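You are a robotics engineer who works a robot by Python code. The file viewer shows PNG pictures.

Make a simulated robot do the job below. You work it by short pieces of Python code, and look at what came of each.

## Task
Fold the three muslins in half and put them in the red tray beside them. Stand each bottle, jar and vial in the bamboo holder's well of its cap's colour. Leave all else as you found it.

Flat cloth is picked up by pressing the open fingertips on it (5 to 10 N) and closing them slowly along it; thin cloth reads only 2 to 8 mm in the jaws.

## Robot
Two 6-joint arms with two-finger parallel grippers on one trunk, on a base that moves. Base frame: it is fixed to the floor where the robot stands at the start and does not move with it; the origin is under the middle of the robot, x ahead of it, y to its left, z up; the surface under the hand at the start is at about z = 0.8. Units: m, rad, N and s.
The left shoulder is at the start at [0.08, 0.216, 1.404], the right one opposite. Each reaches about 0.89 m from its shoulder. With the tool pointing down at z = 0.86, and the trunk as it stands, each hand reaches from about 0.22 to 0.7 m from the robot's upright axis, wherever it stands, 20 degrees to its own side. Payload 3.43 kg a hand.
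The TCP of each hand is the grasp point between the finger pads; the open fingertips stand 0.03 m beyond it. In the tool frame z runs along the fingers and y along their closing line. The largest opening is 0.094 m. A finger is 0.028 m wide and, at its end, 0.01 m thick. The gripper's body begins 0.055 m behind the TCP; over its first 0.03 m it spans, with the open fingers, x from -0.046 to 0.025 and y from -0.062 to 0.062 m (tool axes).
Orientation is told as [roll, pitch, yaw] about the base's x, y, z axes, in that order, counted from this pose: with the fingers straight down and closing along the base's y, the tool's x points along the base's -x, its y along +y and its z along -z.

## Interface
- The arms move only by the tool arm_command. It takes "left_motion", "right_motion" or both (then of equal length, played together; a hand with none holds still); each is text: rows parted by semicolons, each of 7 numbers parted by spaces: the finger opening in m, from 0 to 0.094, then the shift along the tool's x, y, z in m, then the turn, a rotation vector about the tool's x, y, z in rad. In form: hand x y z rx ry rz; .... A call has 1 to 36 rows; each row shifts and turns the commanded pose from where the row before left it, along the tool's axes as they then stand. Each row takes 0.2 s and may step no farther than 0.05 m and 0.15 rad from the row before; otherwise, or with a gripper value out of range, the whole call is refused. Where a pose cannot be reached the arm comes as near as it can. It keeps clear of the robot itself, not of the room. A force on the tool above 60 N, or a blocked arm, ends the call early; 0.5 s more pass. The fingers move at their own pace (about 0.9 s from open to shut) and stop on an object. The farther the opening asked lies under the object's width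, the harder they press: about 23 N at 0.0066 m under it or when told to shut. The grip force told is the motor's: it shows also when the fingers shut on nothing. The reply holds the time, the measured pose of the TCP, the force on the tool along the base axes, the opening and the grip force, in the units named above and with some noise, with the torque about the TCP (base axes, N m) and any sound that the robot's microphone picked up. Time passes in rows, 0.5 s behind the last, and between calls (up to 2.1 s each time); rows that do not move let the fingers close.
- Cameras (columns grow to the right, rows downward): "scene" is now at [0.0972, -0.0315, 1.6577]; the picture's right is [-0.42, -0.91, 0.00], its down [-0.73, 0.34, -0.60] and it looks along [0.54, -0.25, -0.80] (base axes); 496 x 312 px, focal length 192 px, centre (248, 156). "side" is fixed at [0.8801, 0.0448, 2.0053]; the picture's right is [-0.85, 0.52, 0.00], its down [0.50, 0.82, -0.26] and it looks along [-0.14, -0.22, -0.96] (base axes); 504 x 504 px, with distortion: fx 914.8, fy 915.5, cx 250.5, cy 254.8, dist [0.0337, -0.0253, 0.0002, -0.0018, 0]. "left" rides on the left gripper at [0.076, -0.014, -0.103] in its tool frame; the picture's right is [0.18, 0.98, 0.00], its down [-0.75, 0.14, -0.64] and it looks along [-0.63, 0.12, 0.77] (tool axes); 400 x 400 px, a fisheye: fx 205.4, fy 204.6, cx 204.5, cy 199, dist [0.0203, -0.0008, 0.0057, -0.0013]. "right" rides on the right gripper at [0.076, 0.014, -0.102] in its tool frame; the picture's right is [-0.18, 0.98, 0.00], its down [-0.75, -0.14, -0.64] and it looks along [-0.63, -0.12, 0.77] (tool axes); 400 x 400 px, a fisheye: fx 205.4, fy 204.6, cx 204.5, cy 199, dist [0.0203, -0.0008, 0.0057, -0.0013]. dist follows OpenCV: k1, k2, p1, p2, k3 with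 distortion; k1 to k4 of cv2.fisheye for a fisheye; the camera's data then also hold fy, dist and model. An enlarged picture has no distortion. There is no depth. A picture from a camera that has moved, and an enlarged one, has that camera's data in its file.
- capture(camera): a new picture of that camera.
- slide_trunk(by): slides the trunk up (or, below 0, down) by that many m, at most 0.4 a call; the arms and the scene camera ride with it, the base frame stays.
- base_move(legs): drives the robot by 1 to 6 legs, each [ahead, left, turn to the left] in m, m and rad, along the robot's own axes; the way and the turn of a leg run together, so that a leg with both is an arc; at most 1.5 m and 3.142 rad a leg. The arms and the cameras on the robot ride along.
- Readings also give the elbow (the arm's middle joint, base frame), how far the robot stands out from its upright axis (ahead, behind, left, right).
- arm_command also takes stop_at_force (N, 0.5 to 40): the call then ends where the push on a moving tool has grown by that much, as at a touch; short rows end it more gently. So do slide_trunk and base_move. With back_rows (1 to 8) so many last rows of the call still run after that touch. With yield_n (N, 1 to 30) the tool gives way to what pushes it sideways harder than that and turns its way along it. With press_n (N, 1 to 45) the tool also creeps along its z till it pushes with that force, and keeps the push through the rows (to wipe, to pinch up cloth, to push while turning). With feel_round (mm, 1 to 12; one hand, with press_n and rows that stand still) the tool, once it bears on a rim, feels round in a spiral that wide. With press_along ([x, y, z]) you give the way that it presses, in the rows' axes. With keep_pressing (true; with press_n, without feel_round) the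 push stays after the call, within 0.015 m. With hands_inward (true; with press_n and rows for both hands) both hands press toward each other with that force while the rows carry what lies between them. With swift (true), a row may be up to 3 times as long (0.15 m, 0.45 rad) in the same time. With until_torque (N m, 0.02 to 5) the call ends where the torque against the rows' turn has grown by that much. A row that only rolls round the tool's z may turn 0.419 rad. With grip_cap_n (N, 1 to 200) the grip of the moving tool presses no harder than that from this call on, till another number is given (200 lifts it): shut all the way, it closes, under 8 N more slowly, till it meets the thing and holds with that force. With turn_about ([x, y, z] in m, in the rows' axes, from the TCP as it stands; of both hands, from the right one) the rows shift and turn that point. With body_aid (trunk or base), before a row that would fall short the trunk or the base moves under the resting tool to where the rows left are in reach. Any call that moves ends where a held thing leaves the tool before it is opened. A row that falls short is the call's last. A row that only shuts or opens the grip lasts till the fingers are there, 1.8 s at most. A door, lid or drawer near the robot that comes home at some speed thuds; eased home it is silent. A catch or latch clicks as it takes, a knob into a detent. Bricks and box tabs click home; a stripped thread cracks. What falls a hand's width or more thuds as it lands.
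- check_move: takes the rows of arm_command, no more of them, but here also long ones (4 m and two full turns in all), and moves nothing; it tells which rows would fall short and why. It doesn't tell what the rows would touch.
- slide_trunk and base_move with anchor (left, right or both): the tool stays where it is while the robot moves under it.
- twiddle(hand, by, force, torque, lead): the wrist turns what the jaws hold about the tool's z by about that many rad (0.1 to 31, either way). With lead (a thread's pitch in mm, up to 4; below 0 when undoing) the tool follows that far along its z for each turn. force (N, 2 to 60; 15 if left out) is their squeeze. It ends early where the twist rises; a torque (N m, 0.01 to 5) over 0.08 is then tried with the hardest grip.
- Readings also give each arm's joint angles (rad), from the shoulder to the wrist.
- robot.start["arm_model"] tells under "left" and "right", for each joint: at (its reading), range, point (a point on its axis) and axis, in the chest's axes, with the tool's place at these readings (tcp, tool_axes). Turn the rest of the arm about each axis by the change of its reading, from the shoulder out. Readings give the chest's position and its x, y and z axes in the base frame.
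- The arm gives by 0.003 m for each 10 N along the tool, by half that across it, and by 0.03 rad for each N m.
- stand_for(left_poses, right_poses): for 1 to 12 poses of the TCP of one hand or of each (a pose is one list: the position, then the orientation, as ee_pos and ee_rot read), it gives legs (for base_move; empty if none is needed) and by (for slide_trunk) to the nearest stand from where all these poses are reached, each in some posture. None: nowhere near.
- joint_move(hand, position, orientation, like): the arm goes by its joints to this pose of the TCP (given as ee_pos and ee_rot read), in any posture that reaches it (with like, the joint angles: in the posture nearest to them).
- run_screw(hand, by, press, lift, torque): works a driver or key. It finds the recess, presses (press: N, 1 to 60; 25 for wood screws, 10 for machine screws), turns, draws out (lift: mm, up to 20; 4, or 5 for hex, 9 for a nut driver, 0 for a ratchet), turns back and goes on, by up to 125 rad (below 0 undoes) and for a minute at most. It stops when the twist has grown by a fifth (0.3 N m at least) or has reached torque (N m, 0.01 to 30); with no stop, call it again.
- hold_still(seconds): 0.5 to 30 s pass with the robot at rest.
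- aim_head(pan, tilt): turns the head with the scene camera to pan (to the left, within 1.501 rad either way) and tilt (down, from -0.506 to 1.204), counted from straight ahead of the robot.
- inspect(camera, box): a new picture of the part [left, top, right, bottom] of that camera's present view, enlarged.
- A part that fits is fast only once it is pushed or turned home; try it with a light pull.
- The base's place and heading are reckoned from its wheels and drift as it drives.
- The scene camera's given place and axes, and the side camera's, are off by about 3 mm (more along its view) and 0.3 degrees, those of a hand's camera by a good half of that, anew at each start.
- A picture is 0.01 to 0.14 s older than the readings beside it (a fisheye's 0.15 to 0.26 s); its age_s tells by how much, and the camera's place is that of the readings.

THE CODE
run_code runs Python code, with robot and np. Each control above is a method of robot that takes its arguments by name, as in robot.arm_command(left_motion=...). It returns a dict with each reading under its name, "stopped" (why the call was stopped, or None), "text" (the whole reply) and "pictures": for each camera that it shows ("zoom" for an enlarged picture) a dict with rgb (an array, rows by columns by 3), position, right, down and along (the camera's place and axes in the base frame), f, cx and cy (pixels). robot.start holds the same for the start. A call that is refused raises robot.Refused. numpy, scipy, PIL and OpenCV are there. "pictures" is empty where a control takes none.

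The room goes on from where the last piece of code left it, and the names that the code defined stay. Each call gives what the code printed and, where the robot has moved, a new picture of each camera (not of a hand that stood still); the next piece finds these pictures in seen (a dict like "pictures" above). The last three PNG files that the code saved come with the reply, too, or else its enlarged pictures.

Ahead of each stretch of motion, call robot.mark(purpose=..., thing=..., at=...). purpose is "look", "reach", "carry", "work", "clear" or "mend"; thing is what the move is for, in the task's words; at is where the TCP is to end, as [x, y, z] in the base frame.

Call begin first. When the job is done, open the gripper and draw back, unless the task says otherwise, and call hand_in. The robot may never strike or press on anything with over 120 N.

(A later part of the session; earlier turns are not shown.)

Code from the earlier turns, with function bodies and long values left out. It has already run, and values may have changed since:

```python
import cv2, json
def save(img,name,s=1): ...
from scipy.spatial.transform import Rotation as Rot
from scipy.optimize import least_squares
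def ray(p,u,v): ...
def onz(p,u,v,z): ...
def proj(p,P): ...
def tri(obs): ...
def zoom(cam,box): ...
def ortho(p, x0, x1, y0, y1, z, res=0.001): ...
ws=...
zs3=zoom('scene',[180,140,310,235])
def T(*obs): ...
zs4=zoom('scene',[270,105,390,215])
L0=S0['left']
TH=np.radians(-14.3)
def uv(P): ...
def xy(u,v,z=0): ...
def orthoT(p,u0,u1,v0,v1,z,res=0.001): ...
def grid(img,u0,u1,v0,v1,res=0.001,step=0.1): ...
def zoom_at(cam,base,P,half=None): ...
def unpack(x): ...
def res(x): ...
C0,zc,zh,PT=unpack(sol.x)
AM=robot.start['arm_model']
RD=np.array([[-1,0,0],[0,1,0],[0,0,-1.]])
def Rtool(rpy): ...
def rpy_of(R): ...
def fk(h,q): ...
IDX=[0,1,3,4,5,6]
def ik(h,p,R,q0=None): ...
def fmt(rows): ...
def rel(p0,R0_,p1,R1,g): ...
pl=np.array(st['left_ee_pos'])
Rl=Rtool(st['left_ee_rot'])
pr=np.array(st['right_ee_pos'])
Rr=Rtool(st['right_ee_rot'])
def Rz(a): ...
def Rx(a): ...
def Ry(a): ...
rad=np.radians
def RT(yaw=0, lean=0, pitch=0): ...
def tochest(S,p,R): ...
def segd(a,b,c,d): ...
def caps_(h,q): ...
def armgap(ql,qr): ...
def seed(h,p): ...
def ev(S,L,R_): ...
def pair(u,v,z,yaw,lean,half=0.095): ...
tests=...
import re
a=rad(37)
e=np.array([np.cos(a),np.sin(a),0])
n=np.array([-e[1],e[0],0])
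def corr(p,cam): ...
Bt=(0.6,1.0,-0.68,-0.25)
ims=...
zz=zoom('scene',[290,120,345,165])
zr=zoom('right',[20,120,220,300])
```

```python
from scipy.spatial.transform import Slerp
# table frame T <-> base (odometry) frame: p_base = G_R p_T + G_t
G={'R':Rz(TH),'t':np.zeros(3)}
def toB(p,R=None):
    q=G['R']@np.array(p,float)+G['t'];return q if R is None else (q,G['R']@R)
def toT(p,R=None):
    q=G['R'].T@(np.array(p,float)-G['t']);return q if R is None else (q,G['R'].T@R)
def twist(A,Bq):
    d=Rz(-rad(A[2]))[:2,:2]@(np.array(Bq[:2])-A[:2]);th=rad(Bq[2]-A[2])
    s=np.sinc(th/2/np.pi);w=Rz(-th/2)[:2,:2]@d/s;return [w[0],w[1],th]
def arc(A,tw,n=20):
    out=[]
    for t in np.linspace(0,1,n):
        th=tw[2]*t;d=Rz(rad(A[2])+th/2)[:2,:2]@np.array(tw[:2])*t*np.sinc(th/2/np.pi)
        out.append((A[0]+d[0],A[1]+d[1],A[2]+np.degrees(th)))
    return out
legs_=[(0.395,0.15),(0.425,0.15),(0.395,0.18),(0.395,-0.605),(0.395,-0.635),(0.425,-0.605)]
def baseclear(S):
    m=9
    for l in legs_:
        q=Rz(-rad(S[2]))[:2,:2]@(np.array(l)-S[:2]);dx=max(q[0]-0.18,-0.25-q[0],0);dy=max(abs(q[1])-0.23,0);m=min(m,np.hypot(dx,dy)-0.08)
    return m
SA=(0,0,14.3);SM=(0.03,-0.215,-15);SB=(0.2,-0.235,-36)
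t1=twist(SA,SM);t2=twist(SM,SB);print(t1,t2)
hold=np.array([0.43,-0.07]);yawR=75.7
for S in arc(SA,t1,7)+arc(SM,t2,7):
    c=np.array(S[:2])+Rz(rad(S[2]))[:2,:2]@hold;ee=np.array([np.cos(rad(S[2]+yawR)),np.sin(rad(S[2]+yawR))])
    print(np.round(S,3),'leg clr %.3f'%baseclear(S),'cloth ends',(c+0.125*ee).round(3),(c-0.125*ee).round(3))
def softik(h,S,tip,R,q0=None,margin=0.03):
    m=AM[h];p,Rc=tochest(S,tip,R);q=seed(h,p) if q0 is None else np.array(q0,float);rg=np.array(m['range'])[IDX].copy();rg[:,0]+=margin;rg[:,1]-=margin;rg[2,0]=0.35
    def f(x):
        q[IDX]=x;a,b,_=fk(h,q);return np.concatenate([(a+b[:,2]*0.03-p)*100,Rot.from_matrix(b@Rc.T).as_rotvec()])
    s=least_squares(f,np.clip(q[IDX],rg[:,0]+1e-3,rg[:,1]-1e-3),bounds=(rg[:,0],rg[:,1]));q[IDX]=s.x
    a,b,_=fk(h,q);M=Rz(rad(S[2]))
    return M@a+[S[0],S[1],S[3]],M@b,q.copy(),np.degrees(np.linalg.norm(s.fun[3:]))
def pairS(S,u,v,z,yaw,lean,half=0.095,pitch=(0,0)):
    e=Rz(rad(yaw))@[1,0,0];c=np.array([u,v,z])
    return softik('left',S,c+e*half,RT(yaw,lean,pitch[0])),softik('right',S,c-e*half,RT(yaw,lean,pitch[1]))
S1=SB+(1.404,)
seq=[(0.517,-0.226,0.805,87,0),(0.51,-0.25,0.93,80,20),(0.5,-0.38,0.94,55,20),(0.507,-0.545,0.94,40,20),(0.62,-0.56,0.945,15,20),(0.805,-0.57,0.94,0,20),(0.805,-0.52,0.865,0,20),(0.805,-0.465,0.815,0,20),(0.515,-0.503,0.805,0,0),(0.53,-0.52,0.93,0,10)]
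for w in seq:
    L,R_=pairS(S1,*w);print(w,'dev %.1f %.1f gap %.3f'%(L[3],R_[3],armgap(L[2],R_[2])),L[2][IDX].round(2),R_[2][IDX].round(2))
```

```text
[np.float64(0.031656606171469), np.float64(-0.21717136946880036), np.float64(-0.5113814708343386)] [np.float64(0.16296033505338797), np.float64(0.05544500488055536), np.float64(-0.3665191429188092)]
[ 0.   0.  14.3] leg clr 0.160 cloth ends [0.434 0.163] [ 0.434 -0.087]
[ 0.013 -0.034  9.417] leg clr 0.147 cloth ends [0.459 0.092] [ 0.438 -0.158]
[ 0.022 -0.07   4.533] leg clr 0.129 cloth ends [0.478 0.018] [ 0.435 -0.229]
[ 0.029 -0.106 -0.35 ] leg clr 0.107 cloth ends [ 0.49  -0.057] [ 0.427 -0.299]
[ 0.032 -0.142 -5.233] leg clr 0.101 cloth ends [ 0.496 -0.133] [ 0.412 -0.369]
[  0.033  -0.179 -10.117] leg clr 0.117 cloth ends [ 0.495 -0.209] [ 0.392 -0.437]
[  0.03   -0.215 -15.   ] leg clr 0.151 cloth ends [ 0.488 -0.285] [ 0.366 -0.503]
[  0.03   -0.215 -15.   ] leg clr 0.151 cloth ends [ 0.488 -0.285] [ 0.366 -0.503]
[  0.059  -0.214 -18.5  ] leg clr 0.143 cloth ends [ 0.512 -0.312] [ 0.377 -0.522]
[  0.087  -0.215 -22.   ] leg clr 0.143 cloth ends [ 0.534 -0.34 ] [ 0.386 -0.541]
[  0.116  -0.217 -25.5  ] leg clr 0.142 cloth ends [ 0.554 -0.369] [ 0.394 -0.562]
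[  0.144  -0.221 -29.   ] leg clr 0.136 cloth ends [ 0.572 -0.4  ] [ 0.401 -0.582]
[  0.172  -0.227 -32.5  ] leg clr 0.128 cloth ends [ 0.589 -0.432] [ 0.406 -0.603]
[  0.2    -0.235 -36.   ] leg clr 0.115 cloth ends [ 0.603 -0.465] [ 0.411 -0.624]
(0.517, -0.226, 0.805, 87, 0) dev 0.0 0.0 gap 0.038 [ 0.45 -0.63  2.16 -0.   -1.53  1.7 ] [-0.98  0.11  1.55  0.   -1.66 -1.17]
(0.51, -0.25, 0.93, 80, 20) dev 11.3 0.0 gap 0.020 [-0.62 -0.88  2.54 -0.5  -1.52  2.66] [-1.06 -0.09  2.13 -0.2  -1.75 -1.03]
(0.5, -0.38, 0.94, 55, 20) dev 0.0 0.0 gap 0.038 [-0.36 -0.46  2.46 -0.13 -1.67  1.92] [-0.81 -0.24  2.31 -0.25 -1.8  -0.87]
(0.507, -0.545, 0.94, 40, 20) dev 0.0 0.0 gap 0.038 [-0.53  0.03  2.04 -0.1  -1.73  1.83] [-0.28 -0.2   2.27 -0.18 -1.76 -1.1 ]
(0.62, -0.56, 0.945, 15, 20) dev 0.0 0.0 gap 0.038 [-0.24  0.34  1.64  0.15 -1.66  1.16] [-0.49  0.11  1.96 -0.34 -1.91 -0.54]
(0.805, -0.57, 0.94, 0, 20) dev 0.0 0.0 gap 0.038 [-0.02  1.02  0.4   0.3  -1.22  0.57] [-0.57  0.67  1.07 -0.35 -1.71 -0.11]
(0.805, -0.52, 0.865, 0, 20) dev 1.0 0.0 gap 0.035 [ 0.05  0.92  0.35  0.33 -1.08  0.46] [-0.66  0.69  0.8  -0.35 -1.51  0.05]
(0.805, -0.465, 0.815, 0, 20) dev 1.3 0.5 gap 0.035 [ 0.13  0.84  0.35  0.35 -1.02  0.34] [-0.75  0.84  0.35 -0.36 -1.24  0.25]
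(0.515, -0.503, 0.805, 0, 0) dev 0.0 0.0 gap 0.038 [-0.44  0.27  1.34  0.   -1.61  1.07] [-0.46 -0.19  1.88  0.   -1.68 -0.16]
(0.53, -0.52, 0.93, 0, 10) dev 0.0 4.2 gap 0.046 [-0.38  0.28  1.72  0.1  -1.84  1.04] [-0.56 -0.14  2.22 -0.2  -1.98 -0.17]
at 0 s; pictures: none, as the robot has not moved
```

```python
def virt(S,p,R):
    a,b=tochest(S,p,R);return a+np.array([0.0003,-0.0001,1.4039]),b
def chk(seq,S):
    rl=[];rr=[];a,A_=pl,Rl;b,B_=pr,Rr
    for w in seq:
        L,R_=pairS(S,*w);p,R=virt(S,L[0],L[1]);rl.append(rel(a,A_,p,R,0.0));a,A_=p,R
        p,R=virt(S,R_[0],R_[1]);rr.append(rel(b,B_,p,R,0.0));b,B_=p,R
    return robot.check_move(left_motion=fmt(rl),right_motion=fmt(rr))['text']
print(chk([(0.507,-0.545,0.94,40,20),(0.62,-0.56,0.945,15,20),(0.805,-0.57,0.94,0,20),(0.805,-0.52,0.865,0,20),(0.805,-0.465,0.815,0,20),(0.805,-0.44,0.87,0,20)],S1))
print(chk([(0.507,-0.545,0.94,40,20),(0.517,-0.3,0.88,70,5),(0.517,-0.226,0.805,87,0),(0.52,-0.24,0.88,85,3),(0.52,-0.30,0.935,72,10),(0.5,-0.40,0.94,55,20)],S1))
print(chk([(0.507,-0.545,0.94,40,20),(0.53,-0.5,0.88,0,5),(0.515,-0.503,0.805,0,0),(0.53,-0.52,0.93,0,10),(0.62,-0.56,0.945,0,20),(0.805,-0.57,0.94,0,20)],S1))
q=[None,None]
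for w in [(0.517,-0.226,0.805,87,0),(0.52,-0.24,0.88,85,3),(0.52,-0.30,0.935,72,10),(0.5,-0.40,0.94,55,20)]:
    L,R_=pairS(S1,*w);print(w,'dev %.1f %.1f gap %.3f'%(L[3],R_[3],armgap(L[2],R_[2])),L[2][IDX].round(2),R_[2][IDX].round(2))
S_0=(0,0,14.3,1.404)
for w in [(0.52,0.047,0.805,90,0),(0.51,0.047,0.88,90,8),(0.434,0.038,0.94,90,20)]:
    L,R_=pairS(S_0,*w);print(w,'dev %.1f %.1f gap %.3f'%(L[3],R_[3],armgap(L[2],R_[2])),L[2][IDX].round(2),R_[2][IDX].round(2))
print(chk([(0.52,0.047,0.81,90,0),(0.51,0.047,0.88,90,8),(0.434,0.038,0.94,90,20)],S_0))
Bb=(0.37,0.67,-0.11,0.2)
save(np.hstack([grid(orthoT(corr(p,c),*Bb,0.805,0.0006),*Bb,0.0006,0.05) for p,c in[(zs3,'scene'),(L0,'left')]]),'a.png')
```

```text
every row is in reach
left hand would fall short: row 3, 4 (row 3: the arm would meet the robot's body; short by 0.042 m and 0.122 rad; another posture of the arm reaches the last pose; with body_aid the robot looks for a place from which the rows are in reach)
every row is in reach
(0.517, -0.226, 0.805, 87, 0) dev 0.0 0.0 gap 0.038 [ 0.45 -0.63  2.16 -0.   -1.53  1.7 ] [-0.98  0.11  1.55  0.   -1.66 -1.17]
(0.52, -0.24, 0.88, 85, 3) dev 0.0 0.0 gap 0.038 [ 0.34 -0.65  2.4  -0.01 -1.7   1.77] [-0.96  0.09  1.81 -0.02 -1.85 -1.16]
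(0.52, -0.3, 0.935, 72, 10) dev 0.0 0.0 gap 0.038 [-0.02 -0.55  2.52 -0.06 -1.81  1.88] [-0.87 -0.02  2.11 -0.1  -1.94 -1.05]
(0.5, -0.4, 0.94, 55, 20) dev 0.0 0.0 gap 0.038 [-0.42 -0.4   2.42 -0.15 -1.7   1.97] [-0.73 -0.25  2.31 -0.23 -1.79 -0.94]
(0.52, 0.047, 0.805, 90, 0) dev 0.0 0.0 gap 0.038 [-0.42  0.44  1.08  0.   -1.52  1.74] [-0.1   0.16  1.49  0.   -1.65 -1.22]
(0.51, 0.047, 0.88, 90, 8) dev 0.0 0.0 gap 0.038 [-0.44  0.31  1.51 -0.03 -1.68  1.76] [-0.14  0.07  1.83 -0.05 -1.77 -1.2 ]
(0.434, 0.038, 0.94, 90, 20) dev 0.0 0.0 gap 0.038 [-0.53  0.03  2.04 -0.1  -1.73  1.82] [-0.29 -0.2   2.27 -0.18 -1.76 -1.1 ]
every row is in reach
at 0 s; pictures: scene, side, a.png
```

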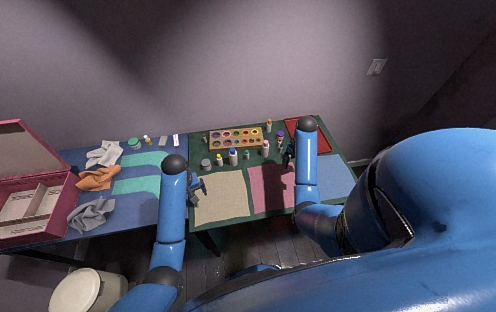

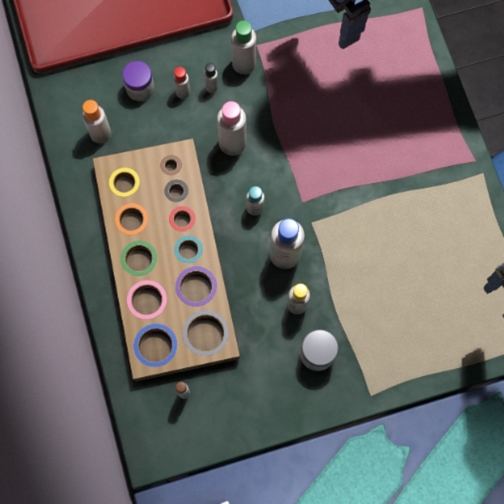

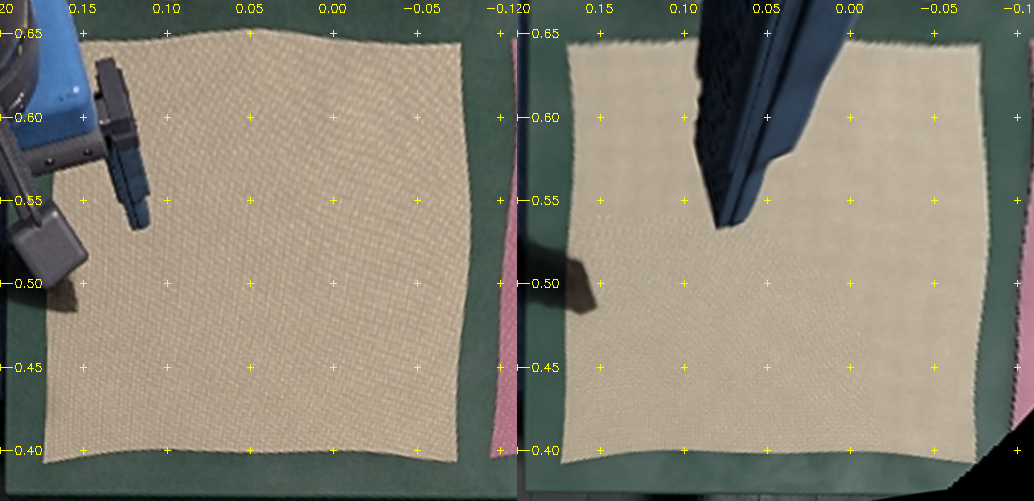

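```python
for S in [S1,(0.2,-0.215,-36,1.404),(0.19,-0.225,-33,1.404)]:
    print(S)
    print(' tray',chk([(0.507,-0.545,0.94,40,20),(0.62,-0.56,0.945,15,20),(0.805,-0.57,0.94,0,20),(0.805,-0.52,0.865,0,20),(0.805,-0.465,0.815,0,20)],S)[:200],[round(x[3],1) for x in pairS(S,0.805,-0.52,0.865,0,20)])
    print(' pink u',chk([(0.507,-0.545,0.94,40,20),(0.53,-0.35,0.88,0,5),(0.517,-0.226,0.805,-3,0),(0.52,-0.24,0.88,0,3),(0.52,-0.30,0.935,10,10),(0.5,-0.40,0.94,20,15)],S)[:200])
    print(' pink v',chk([(0.507,-0.545,0.94,40,20),(0.517,-0.3,0.88,70,5),(0.517,-0.226,0.805,87,0),(0.52,-0.26,0.88,85,3),(0.52,-0.30,0.935,72,10),(0.5,-0.40,0.94,55,20)],S)[:200])
```

```text
(0.2, -0.235, -36, 1.404)
 tray every row is in reach [np.float64(1.0), np.float64(0.0)]
 pink u right hand would fall short: row 3, 4, 5, 6 (row 3: the arm would meet the robot's body; short by 0.141 m and 0.105 rad; another posture of the arm reaches the last pose; with body_aid the robot looks
 pink v left hand would fall short: row 3, 4 (row 3: the arm would meet the robot's body; short by 0.042 m and 0.122 rad; another posture of the arm reaches the last pose; with body_aid the robot looks for a 
(0.2, -0.215, -36, 1.404)
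 tray every row is in reach [np.float64(4.2), np.float64(0.0)]
 pink u right hand would fall short: row 3, 4, 5, 6 (row 3: the arm would meet the robot's body; short by 0.115 m and 0.087 rad; another posture of the arm reaches the last pose; with body_aid the robot looks
 pink v left hand would fall short: row 3 (row 3: the arm would meet the robot's body; short by 0.011 m and 0.035 rad; another posture of the arm reaches the last pose; with body_aid the robot looks for a pla
(0.19, -0.225, -33, 1.404)
 tray every row is in reach [np.float64(8.3), np.float64(0.0)]
 pink u right hand would fall short: row 3, 4, 5, 6 (row 3: the arm would meet the robot's body; short by 0.108 m and 0.07 rad; another posture of the arm reaches the last pose; with body_aid the robot looks 
 pink v left hand would fall short: row 3 (row 3: the arm would meet the robot's body; short by 0.003 m and 0.0 rad; another posture of the arm reaches the last pose; with body_aid the robot looks for a place
at 0 s; pictures: scene, side
```

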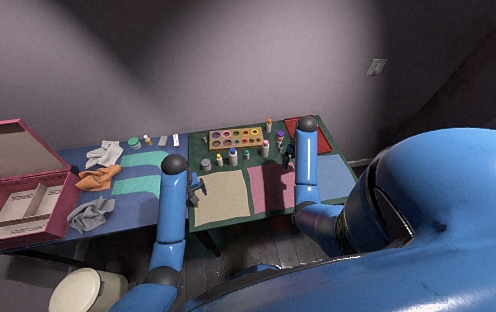

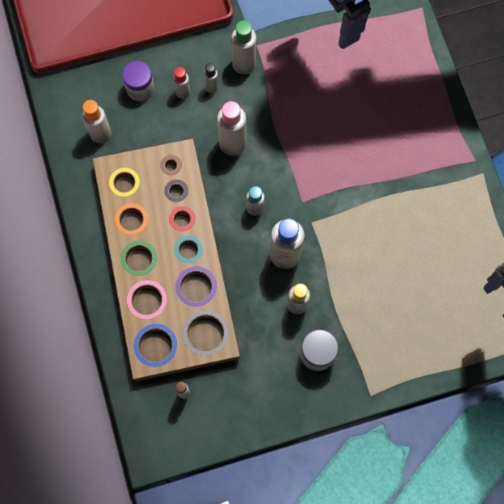

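```python
def chk1(h,W,S):
    rows=[];a,A_=(pl,Rl) if h=='left' else (pr,Rr)
    for p,R in W:
        p,R=virt(S,p,R);rows.append(rel(a,A_,p,R,0.05));a,A_=p,R
    return rows
for S in [(0.2,-0.205,-35,1.404),(0.2,-0.205,-35,1.38),(0.2,-0.21,-33,1.38)]:
    print(S)
    print(' tray',chk([(0.507,-0.545,0.94,40,20),(0.62,-0.56,0.945,15,20),(0.805,-0.57,0.94,0,20),(0.805,-0.52,0.865,0,20),(0.805,-0.465,0.815,0,20)],S)[:200],[[round(x[3],1) for x in pairS(S,*w)] for w in [(0.805,-0.57,0.94,0,20),(0.805,-0.52,0.865,0,20),(0.805,-0.465,0.815,0,20)]])
    print(' pink v',chk([(0.507,-0.545,0.94,40,20),(0.517,-0.3,0.88,70,5),(0.517,-0.226,0.805,87,0),(0.52,-0.25,0.88,85,3),(0.52,-0.30,0.935,72,10),(0.5,-0.40,0.94,55,20)],S)[:200])
S=(0.2,-0.205,-35,1.38)
for k in ws:
    w=uv(PT['w_'+k]);c=uv(PT['c_'+k]) if 'c_'+k in PT else np.array([0.66,-0.335,0.91])
    out=[softik('left',S,np.array([x[0],x[1],z]),RT(0,0,15))[3] for x,z in [(c,c[2]-0.04),(c,0.96),(w,0.835),(w,0.96)]]
    print(k,np.round(out,1))
```

```text
(0.2, -0.205, -35, 1.404)
 tray every row is in reach [[np.float64(5.9), np.float64(0.0)], [np.float64(7.1), np.float64(0.0)], [np.float64(6.7), np.float64(0.0)]]
 pink v every row is in reach
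(0.2, -0.205, -35, 1.38)
 tray every row is in reach [[np.float64(3.3), np.float64(0.0)], [np.float64(3.5), np.float64(0.0)], [np.float64(2.4), np.float64(0.0)]]
 pink v every row is in reach
(0.2, -0.21, -33, 1.38)
 tray every row is in reach [[np.float64(4.6), np.float64(0.0)], [np.float64(4.8), np.float64(0.0)], [np.float64(3.7), np.float64(0.0)]]
 pink v every row is in reach
blue [0.  0.5 0.  0. ]
pink [0.  1.8 0.  0. ]
green [0.  4.2 0.  0. ]
orange [0. 0. 0. 0.]
yellow [0.  1.3 0.  0. ]
grey [0.  2.5 0.  0. ]
purple [0. 0. 0. 0.]
teal [0.  0.7 0.  0. ]
red [0. 0. 0. 0.]
black [0.  2.1 0.  0. ]
brown [0. 0. 0. 0.]
at 0 s; pictures: scene, side
```

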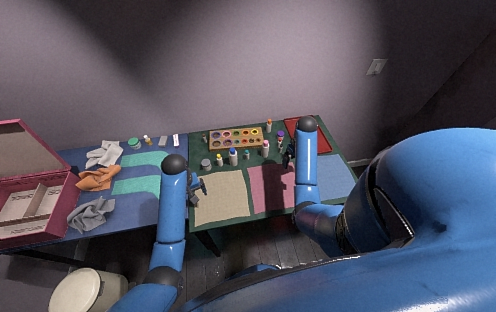

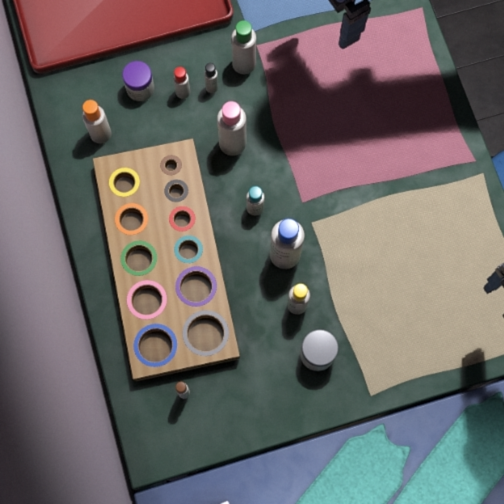

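```python
from scipy.interpolate import PchipInterpolator as PC
LAST=dict(robot.start)
CMD={'left':[pl.copy(),Rl.copy(),0.094],'right':[pr.copy(),Rr.copy(),0.094]}
def meas(h,r=None):
    r=r or LAST;return np.array(r[h+'_ee_pos']),Rtool(r[h+'_ee_rot'])
def sync(h):
    CMD[h][0],CMD[h][1]=meas(h)
def report(r,hs=('left','right')):
    for h in hs:
        p,R=meas(h,r);pt,Rt=toT(p,R)
        print(h,'tcpT',pt.round(4),'err mm',(G['R'].T@(p-CMD[h][0])*1000).round(1),'deg %.1f'%np.degrees(Rot.from_matrix(R@CMD[h][1].T).magnitude()),'F',r[h+'_force'],'gap',r[h+'_finger_gap'],'grip',r[h+'_grip_force'])
    print('t',r['time_s'],'stopped',r['stopped'],'chest z',r['chest position'][2],[l for l in r['text'].split('\n') if not re.match(r'(time_s|left_|right_|trunk travel|robot x|stands out|chest|head pan)',l)])
def torows(h,poses):
    p,R,_=CMD[h];rows=[]
    for a,b,g in poses:
        a,b=toB(a,b);rows.append(rel(p,R,a,b,g));p,R=a,b
    return rows,[p,R,g]
def send(P,check=True,**kw):
    # P: hand -> list of (pT,RT,g), one per row
    global LAST
    args={};ends={}
    for h,poses in P.items():
        rows,ends[h]=torows(h,poses);args[h+'_motion']=fmt(rows)
    if check:
        t=robot.check_move(**args)['text']
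        if 'every row is in reach' not in t: raise Exception(t)
    r=robot.arm_command(**args,**kw);LAST=r
    for h in P: CMD[h]=ends[h]
    report(r,tuple(P));return r
def ease(total,ramp=2.0):
    N=max(int(np.ceil(total+ramp*0.75)),1);k=np.arange(N)+0.5
    w=np.minimum(1,np.minimum(k,N-k)/ramp+0.15);s=np.cumsum(w);return s/s[-1]*total
def path(P,step=0.04,astep=0.12,ramp=2.0):
    # P: hand -> waypoints (pT,RT,g[,step]); same count for both hands
    W={h:[toT(CMD[h][0],CMD[h][1])+(CMD[h][2],)]+list(w) for h,w in P.items()}
    n=len(next(iter(W.values())));dt=[]
    for i in range(1,n):
        dt.append(max(max(np.linalg.norm(np.array(w[i][0])-w[i-1][0])/(w[i][3] if len(w[i])>3 else step),Rot.from_matrix(w[i][1]@w[i-1][1].T).magnitude()/astep,0.05) for w in W.values()))
    t=np.concatenate([[0],np.cumsum(dt)]);sc=1.0
    while True:
        s=np.minimum(ease(t[-1]*sc,ramp)/sc,t[-1]);out={};ok=True
        for h,w in W.items():
            p=PC(t,np.array([x[0] for x in w]))(s);R=Slerp(t,Rot.from_matrix([x[1] for x in w]))(s).as_matrix();g=np.interp(s,t,[x[2] for x in w])
            out[h]=list(zip(p,R,g));rows=np.array(torows(h,out[h])[0])
            ok&=np.linalg.norm(rows[:,1:4],axis=1).max()<0.049 and np.linalg.norm(rows[:,4:],axis=1).max()<0.148
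        if ok: return out
        sc*=1.05
def tipT(u,v,z,R): return np.array([u,v,z])-R[:,2]*0.03
Rb=RT(90);W0=0.046
cl=(0.521,0.138);cr=(0.522,-0.048)
P=path({'left':[(tipT(*cl,0.86,Rb),Rb,W0),(tipT(*cl,0.812,Rb),Rb,W0,0.025)],'right':[(tipT(*cr,0.86,Rb),Rb,W0),(tipT(*cr,0.812,Rb),Rb,W0,0.025)]})
print(len(P['left']))
robot.mark(purpose='reach',thing='beige muslin',at=list(toB(P['left'][-1][0])))
r=send(P)
```

```text
15
left tcpT [0.5213 0.1384 0.8424] err mm [0.3 0.4 0.4] deg 0.2 F [-0.4, 1.7, 2.0] gap 0.0472 grip 0.1
right tcpT [ 0.5224 -0.0478  0.8426] err mm [0.4 0.2 0.6] deg 0.4 F [-0.5, -0.6, 1.6] gap 0.0472 grip 0.1
t 3.5 stopped None chest z 1.4039 ["left joints allow a turn about the tool's z of: [4.712, -1.222]", "right joints allow a turn about the tool's z of: [4.189, -1.745]"]
at 4 s; pictures: scene, right, left, side
```

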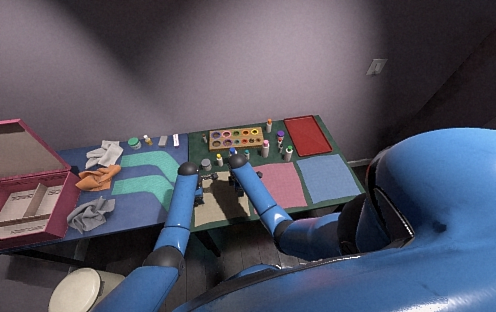

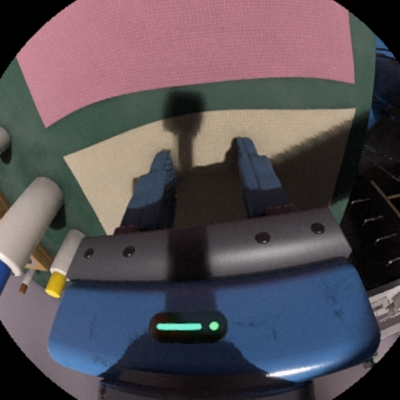

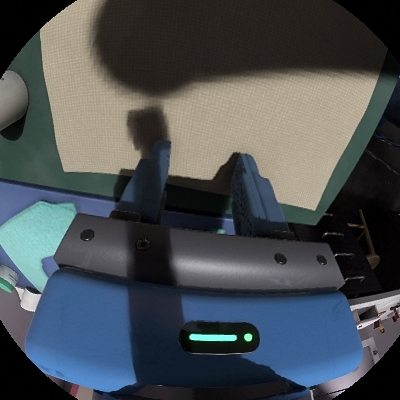

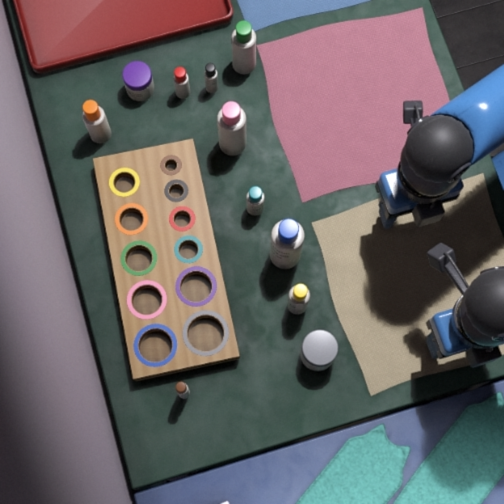

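```python
sc_tray=zoom('scene',[270,105,390,215]);sc_b1=zoom('scene',[245,112,328,164]);sc_b0=zoom('scene',[195,120,278,172])
Bb=(0.37,0.67,-0.16,0.2)
ims=[grid(orthoT(seen[c],*Bb,0.805,0.0007),*Bb,0.0007,0.05) for c in('left','right')]
save(np.hstack(ims),'a.png')
Bt=(0.35,1.0,-0.68,-0.05)
save(grid(orthoT(corr(sc_tray,'scene'),*Bt,0.805,0.0007),*Bt,0.0007,0.05),'b.png')
save(sc_b1['rgb'],'c.png',2)
```

```text
at 4 s; pictures: a.png, b.png, c.png
```

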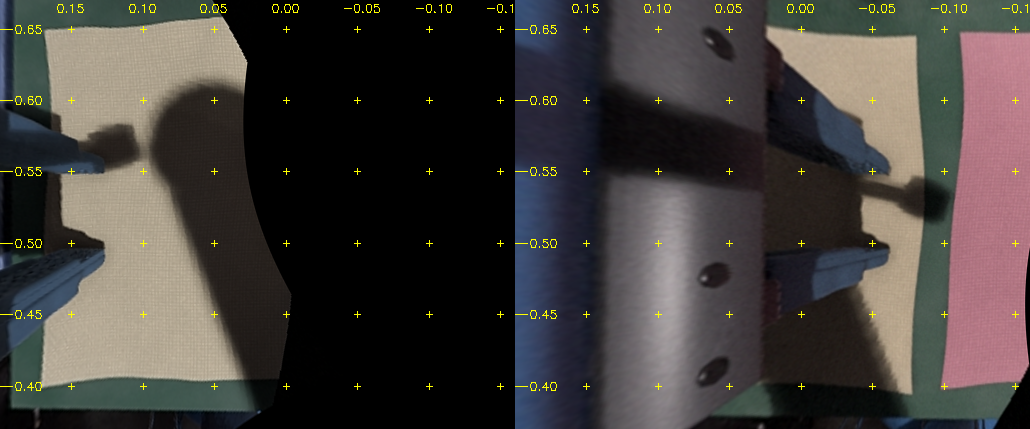

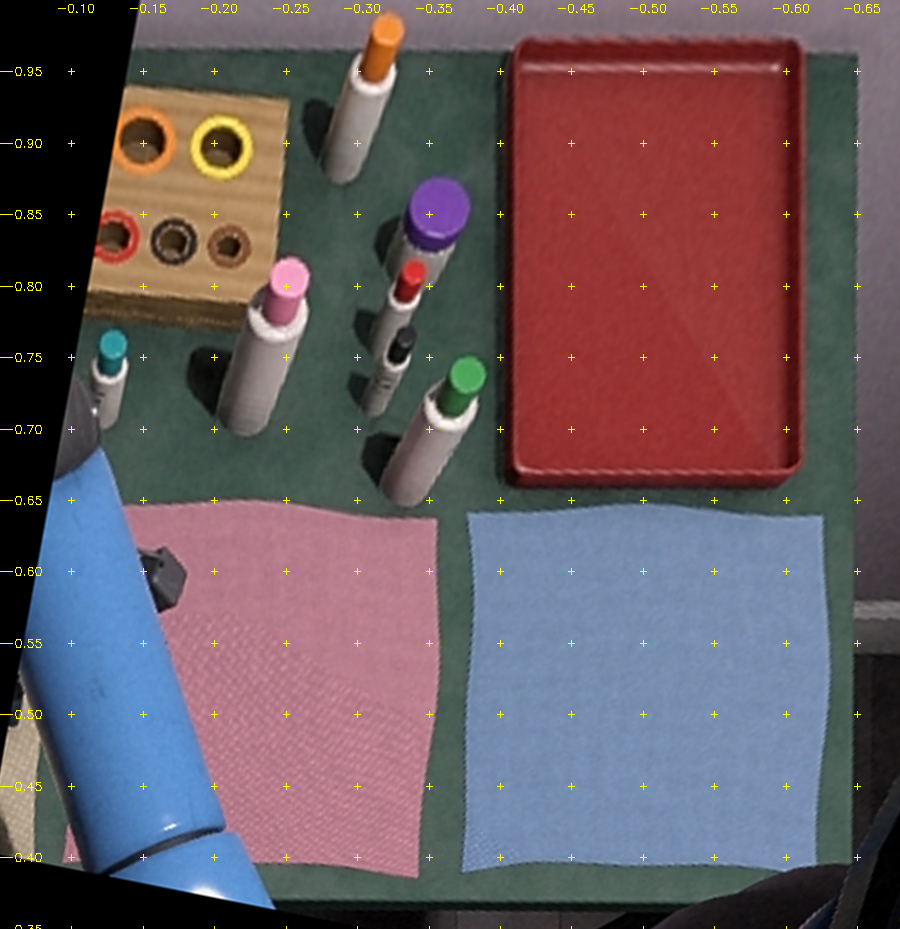

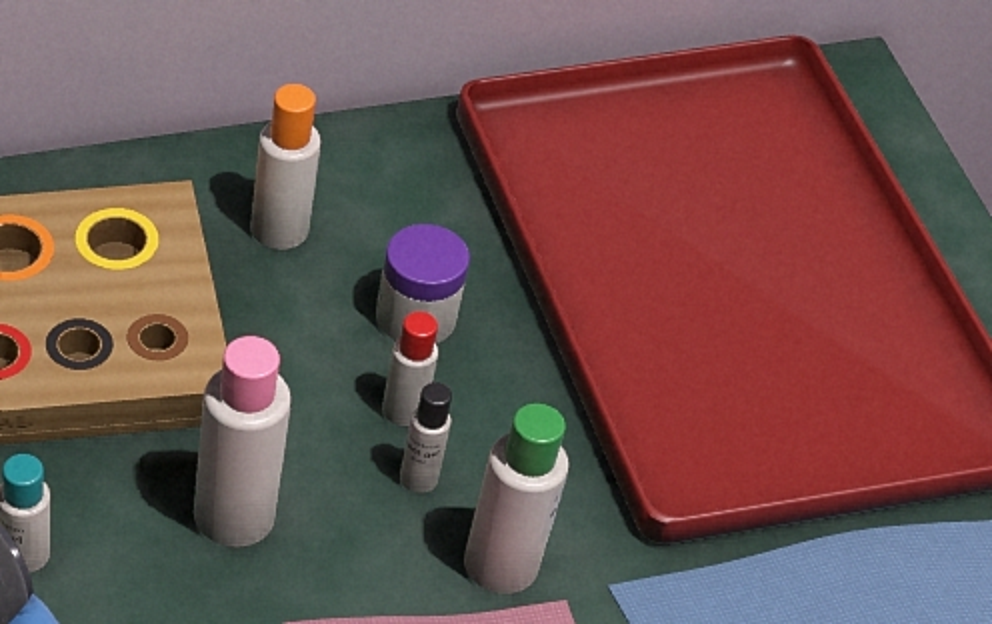

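```python
def pinch(shift={},nwait=5,gs=(0.040,0.034,0.028,0.022,0.015,0.0,0.0,0.0),F=7):
    P={}
    for h in('left','right'):
        p,R=toT(CMD[h][0],CMD[h][1]);p=p+np.array(shift.get(h,(0,0,0)))
        P[h]=[(p,R,CMD[h][2])]*nwait+[(p,R,g) for g in gs]
    r=send(P,check=False,press_n=F)
    return r
robot.mark(purpose='work',thing='beige muslin',at=list(toB([0.525,0.138,0.834])))
r=pinch({'left':(0.004,0,-0.002),'right':(0,0,-0.002)},nwait=6)
```

```text
left tcpT [0.5241 0.1378 0.8314] err mm [-0.9 -0.2 -8.6] deg 0.3 F [-3.7, 0.6, 6.5] gap 0.0 grip 17.7
right tcpT [ 0.5214 -0.0477  0.8314] err mm [-0.6  0.3 -8.6] deg 0.3 F [-0.5, -1.1, 7.0] gap 0.0 grip 18.2
t 8.4 stopped None chest z 1.4039 ["left joints allow a turn about the tool's z of: [4.712, -1.222]", "right joints allow a turn about the tool's z of: [4.189, -1.745]"]
at 8 s; pictures: scene, right, left, side
```

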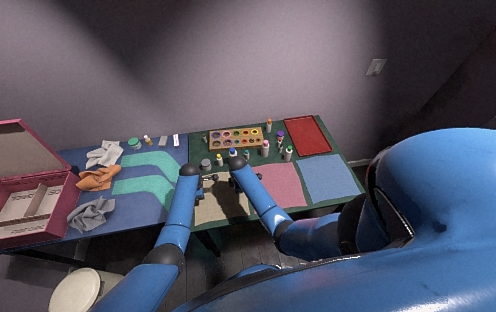

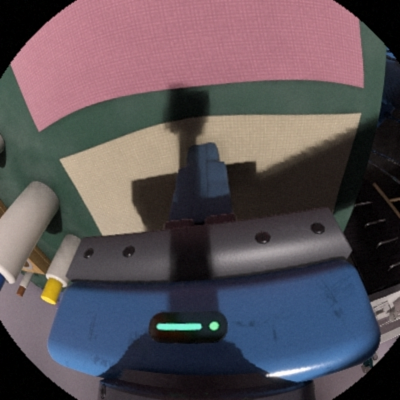

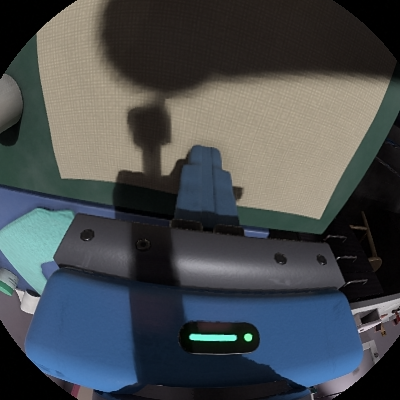

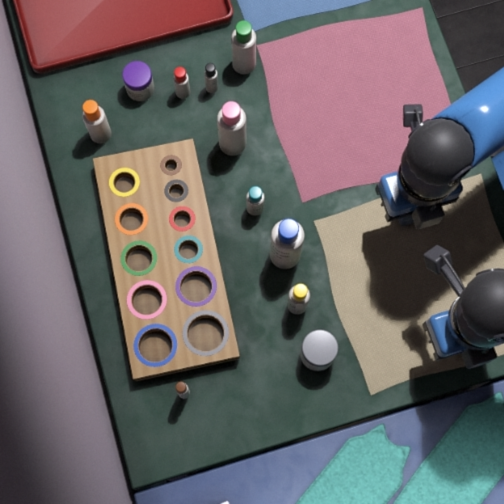

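```python
print(r['text'])
z1=zoom('left',[140,100,270,230]);z2=zoom('right',[140,100,270,230])
save(np.hstack([z1['rgb'],z2['rgb']]),'a.png',1.5)
Bb=(0.37,0.67,-0.16,0.2)
ims=[grid(orthoT(seen[c],*Bb,0.803,0.0007),*Bb,0.0007,0.05) for c in('left','right')]
save(np.hstack(ims),'b.png')
z3=zoom('side',[300,170,504,400]);save(z3['rgb'],'c.png',2)
```

```text
time_s: 8.4
left_ee_pos: [0.5419, 0.0041, 0.8314]
left_ee_rot: [-0.005, -0.003, 1.323]
left_force: [-3.7, 0.6, 6.5]
left_mean force: [-3.16, 0.52, 4.44]
left_wrist_torque: [0.17, -0.27, 0.33]
left_finger_gap: 0.0
left_grip_force: 17.7
left_joint angles: [-0.431, 0.459, 0.0, 1.04, -0.003, -1.496, 1.754]
left_elbow: [0.256, 0.135, 1.096]
right_ee_pos: [0.4935, -0.175, 0.8314]
right_ee_rot: [-0.005, 0.003, 1.321]
right_force: [-0.5, -1.1, 7.0]
right_mean force: [-0.34, -0.73, 4.5]
right_wrist_torque: [0.02, 0.13, -0.01]
right_finger_gap: 0.0
right_grip_force: 18.2
right_joint angles: [-0.099, 0.166, 0.0, 1.468, -0.005, -1.632, -1.22]
right_elbow: [0.176, -0.206, 1.053]
left joints allow a turn about the tool's z of: [4.712, -1.222]
right joints allow a turn about the tool's z of: [4.189, -1.745]
trunk travel left (down, up): [-0.735, 0.105]
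robot x, y, heading: [-0.003, 0.0003, -0.002]
stands out: [0.59, 0.33, 0.31, 0.3]
chest position: [-0.0014, 0.0003, 1.4039]
chest axes: [[1.0, 0.0, 0.0011], [0.0, 1.0, -0.0002], [-0.0011, 0.0002, 1.0]]
head pan, tilt: [-0.44, 0.93]
at 8 s; pictures: a.png, b.png, c.png
```

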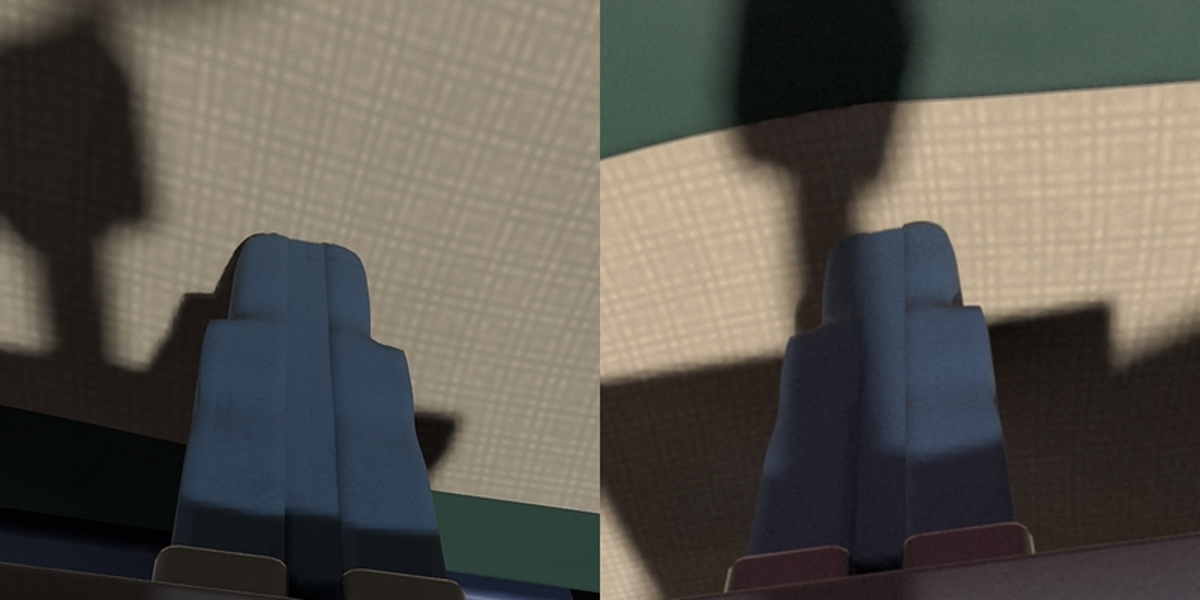

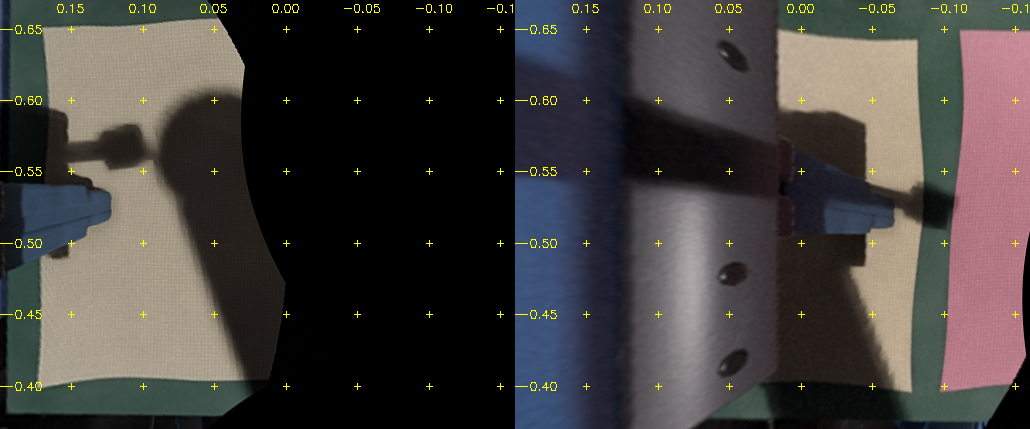

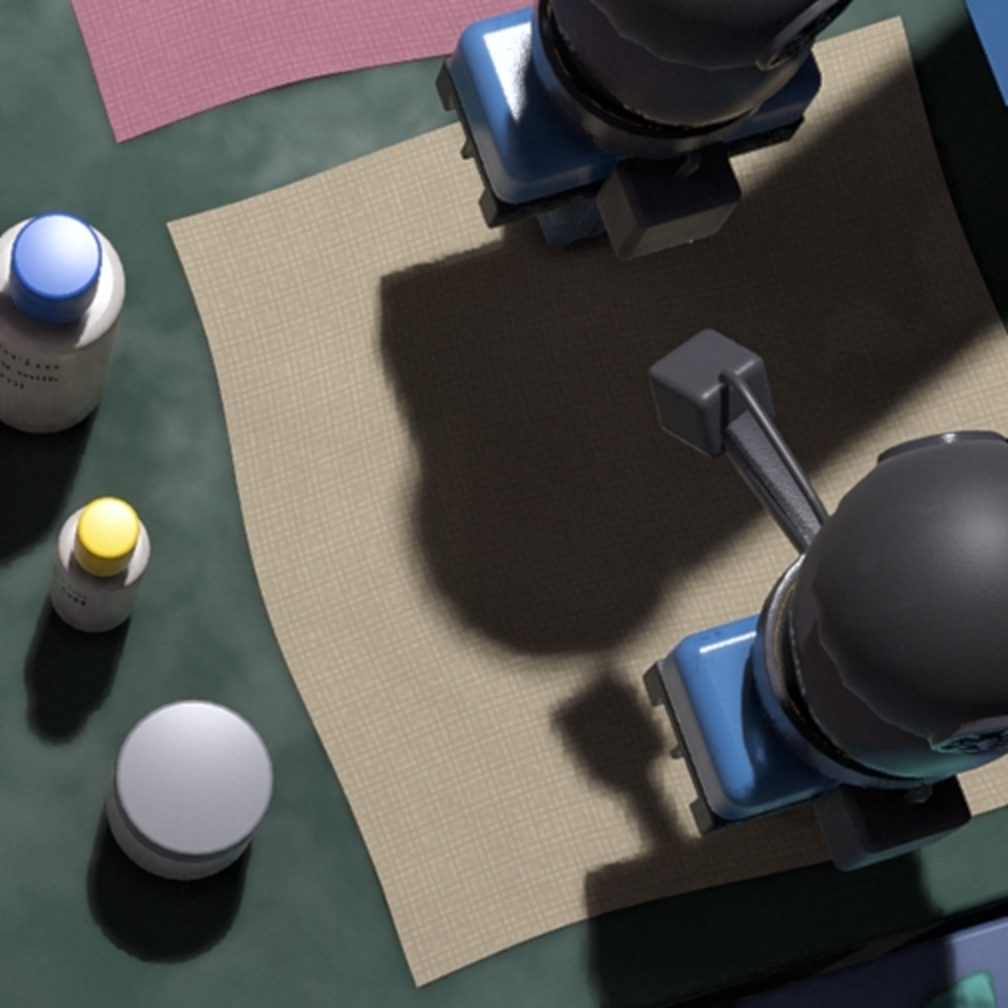

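```python
from scipy.ndimage import gaussian_filter1d
def edge_profile(p,Bq,axis,res=0.0001):
    o=orthoT(p,*Bq,0.803,res).astype(float)[:,:,0]
    if axis==1:o=o.T
    o=gaussian_filter1d(o,4,axis=1);g=np.abs(gaussian_filter1d(o,3,axis=0,order=1));g[:10]=0;g[-10:]=0
    i=g.argmax(0);out=[]
    for j,k in enumerate(i):
        s=slice(max(k-8,0),k+9);w=g[s,j]**2;out.append((np.arange(len(g))[s]*w).sum()/max(w.sum(),1e-9))
    return np.array(out)*res
za=zoom('side',[300,210,400,400]);zb=zoom('side',[290,150,490,215])
e1=edge_profile(za,(0.635,0.668,-0.07,0.165),0)
e2=edge_profile(zb,(0.50,0.645,-0.117,-0.09),1)
img=np.full((600,1200,3),255,np.uint8)
for e_,off,col in[(e1,150,(255,0,0)),(e2,450,(0,0,255))]:
    d=gaussian_filter1d(e_,12,order=1)/0.0001
    pts=np.stack([np.arange(len(d))/2,off-np.clip(d,-0.25,0.25)*600],1).astype(np.int32);cv2.polylines(img,[pts],False,col,1)
for x in range(0,1200,50):cv2.line(img,(x,295),(x,305),(0,0,0),1)
save(img,'a.png')
```

```text
at 8 s; pictures: a.png
```

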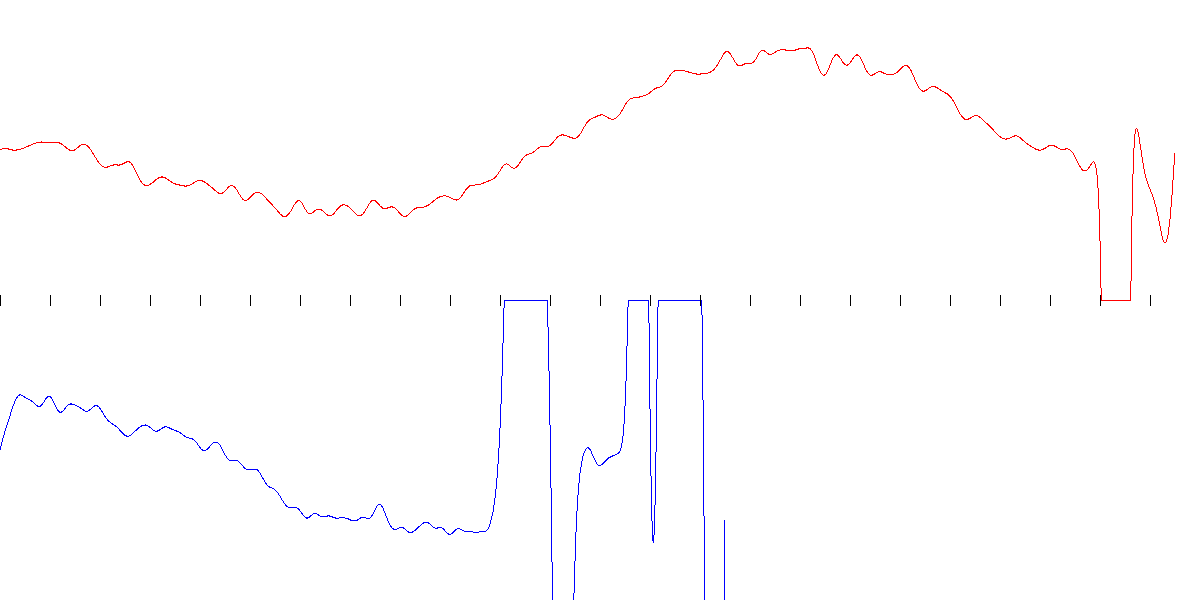

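```python
for h in('left','right'):
    CMD[h][0]=CMD[h][0].copy();CMD[h][0][2]=meas(h)[0][2]
robot.mark(purpose='mend',thing='beige muslin',at=list(toB([0.525,0.138,0.831])))
W0=0.082
P={}
for h,c in(('left',(0.525,0.138)),('right',(0.521,-0.048))):
    P[h]=[(np.array([*c,0.840]),Rb,0.0),(np.array([*c,0.840]),Rb,W0),(np.array([*c,0.837]),Rb,W0)]
r=send(P)
r=pinch(nwait=8,gs=list(np.arange(W0-0.005,0.0125,-0.005))+[0,0,0],F=8)
print(r['left_mean force'] if 'left_mean force' in r else '')
```

```text
left tcpT [0.525  0.1379 0.8329] err mm [-0.  -0.1 -4.1] deg 0.3 F [-0.3, -0.9, 1.4] gap 0.0819 grip 0.0
right tcpT [ 0.5208 -0.0481  0.8332] err mm [-0.2 -0.1 -3.8] deg 0.2 F [-1.6, -1.1, -0.4] gap 0.0823 grip 0.1
t 10.2 stopped None chest z 1.4039 ["left joints allow a turn about the tool's z of: [4.712, -1.222]", "right joints allow a turn about the tool's z of: [4.189, -1.745]"]
left tcpT [0.5259 0.1373 0.8314] err mm [ 0.9 -0.7 -5.6] deg 0.4 F [-0.1, -1.4, 8.1] gap 0.0082 grip 3.5
right tcpT [ 0.52   -0.0475  0.8314] err mm [-1.   0.5 -5.6] deg 0.1 F [-2.5, -0.3, 8.0] gap 0.0074 grip 2.0
t 20.3 stopped None chest z 1.4039 ["left joints allow a turn about the tool's z of: [4.712, -1.222]", "right joints allow a turn about the tool's z of: [4.189, -1.745]"]
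[-0.56, -0.23, 7.6]
at 20 s; pictures: scene, right, left, side
```

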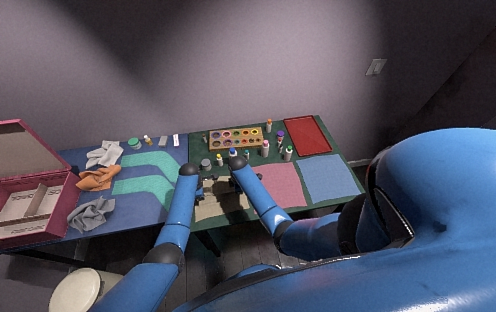

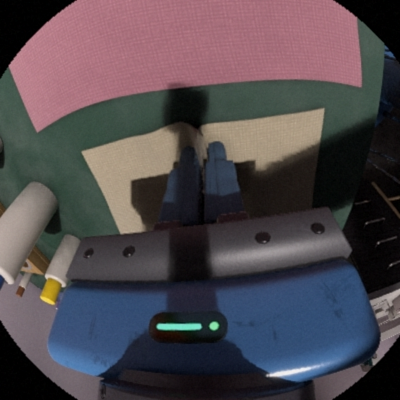

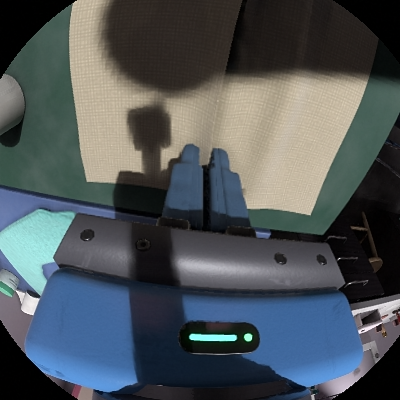

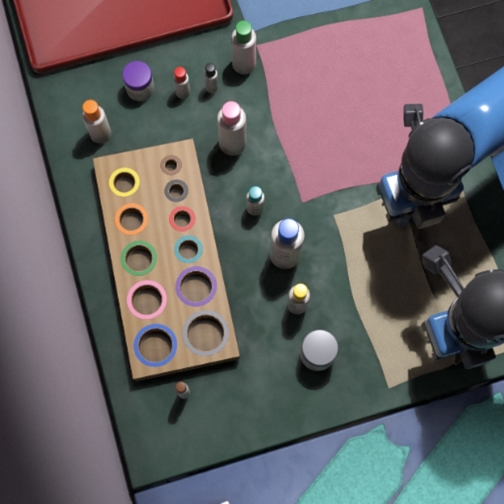

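```python
z1=zoom('left',[140,100,270,230]);z2=zoom('right',[140,100,270,230])
save(np.hstack([z1['rgb'],z2['rgb']]),'a.png',1.5)
Bb=(0.37,0.67,-0.16,0.2)
ims=[grid(orthoT(seen[c],*Bb,0.803,0.0007),*Bb,0.0007,0.05) for c in('left','right')]
save(np.hstack(ims),'b.png')
z3=zoom('side',[300,170,504,400]);save(z3['rgb'],'c.png',2)
c=robot.capture(camera='left');print({k:v for k,v in c.items() if k not in('pictures',)})
```

```text
{'stopped': None, 'text': 'taken', 'taken': ''}
at 20 s; pictures: a.png, b.png, c.png
```

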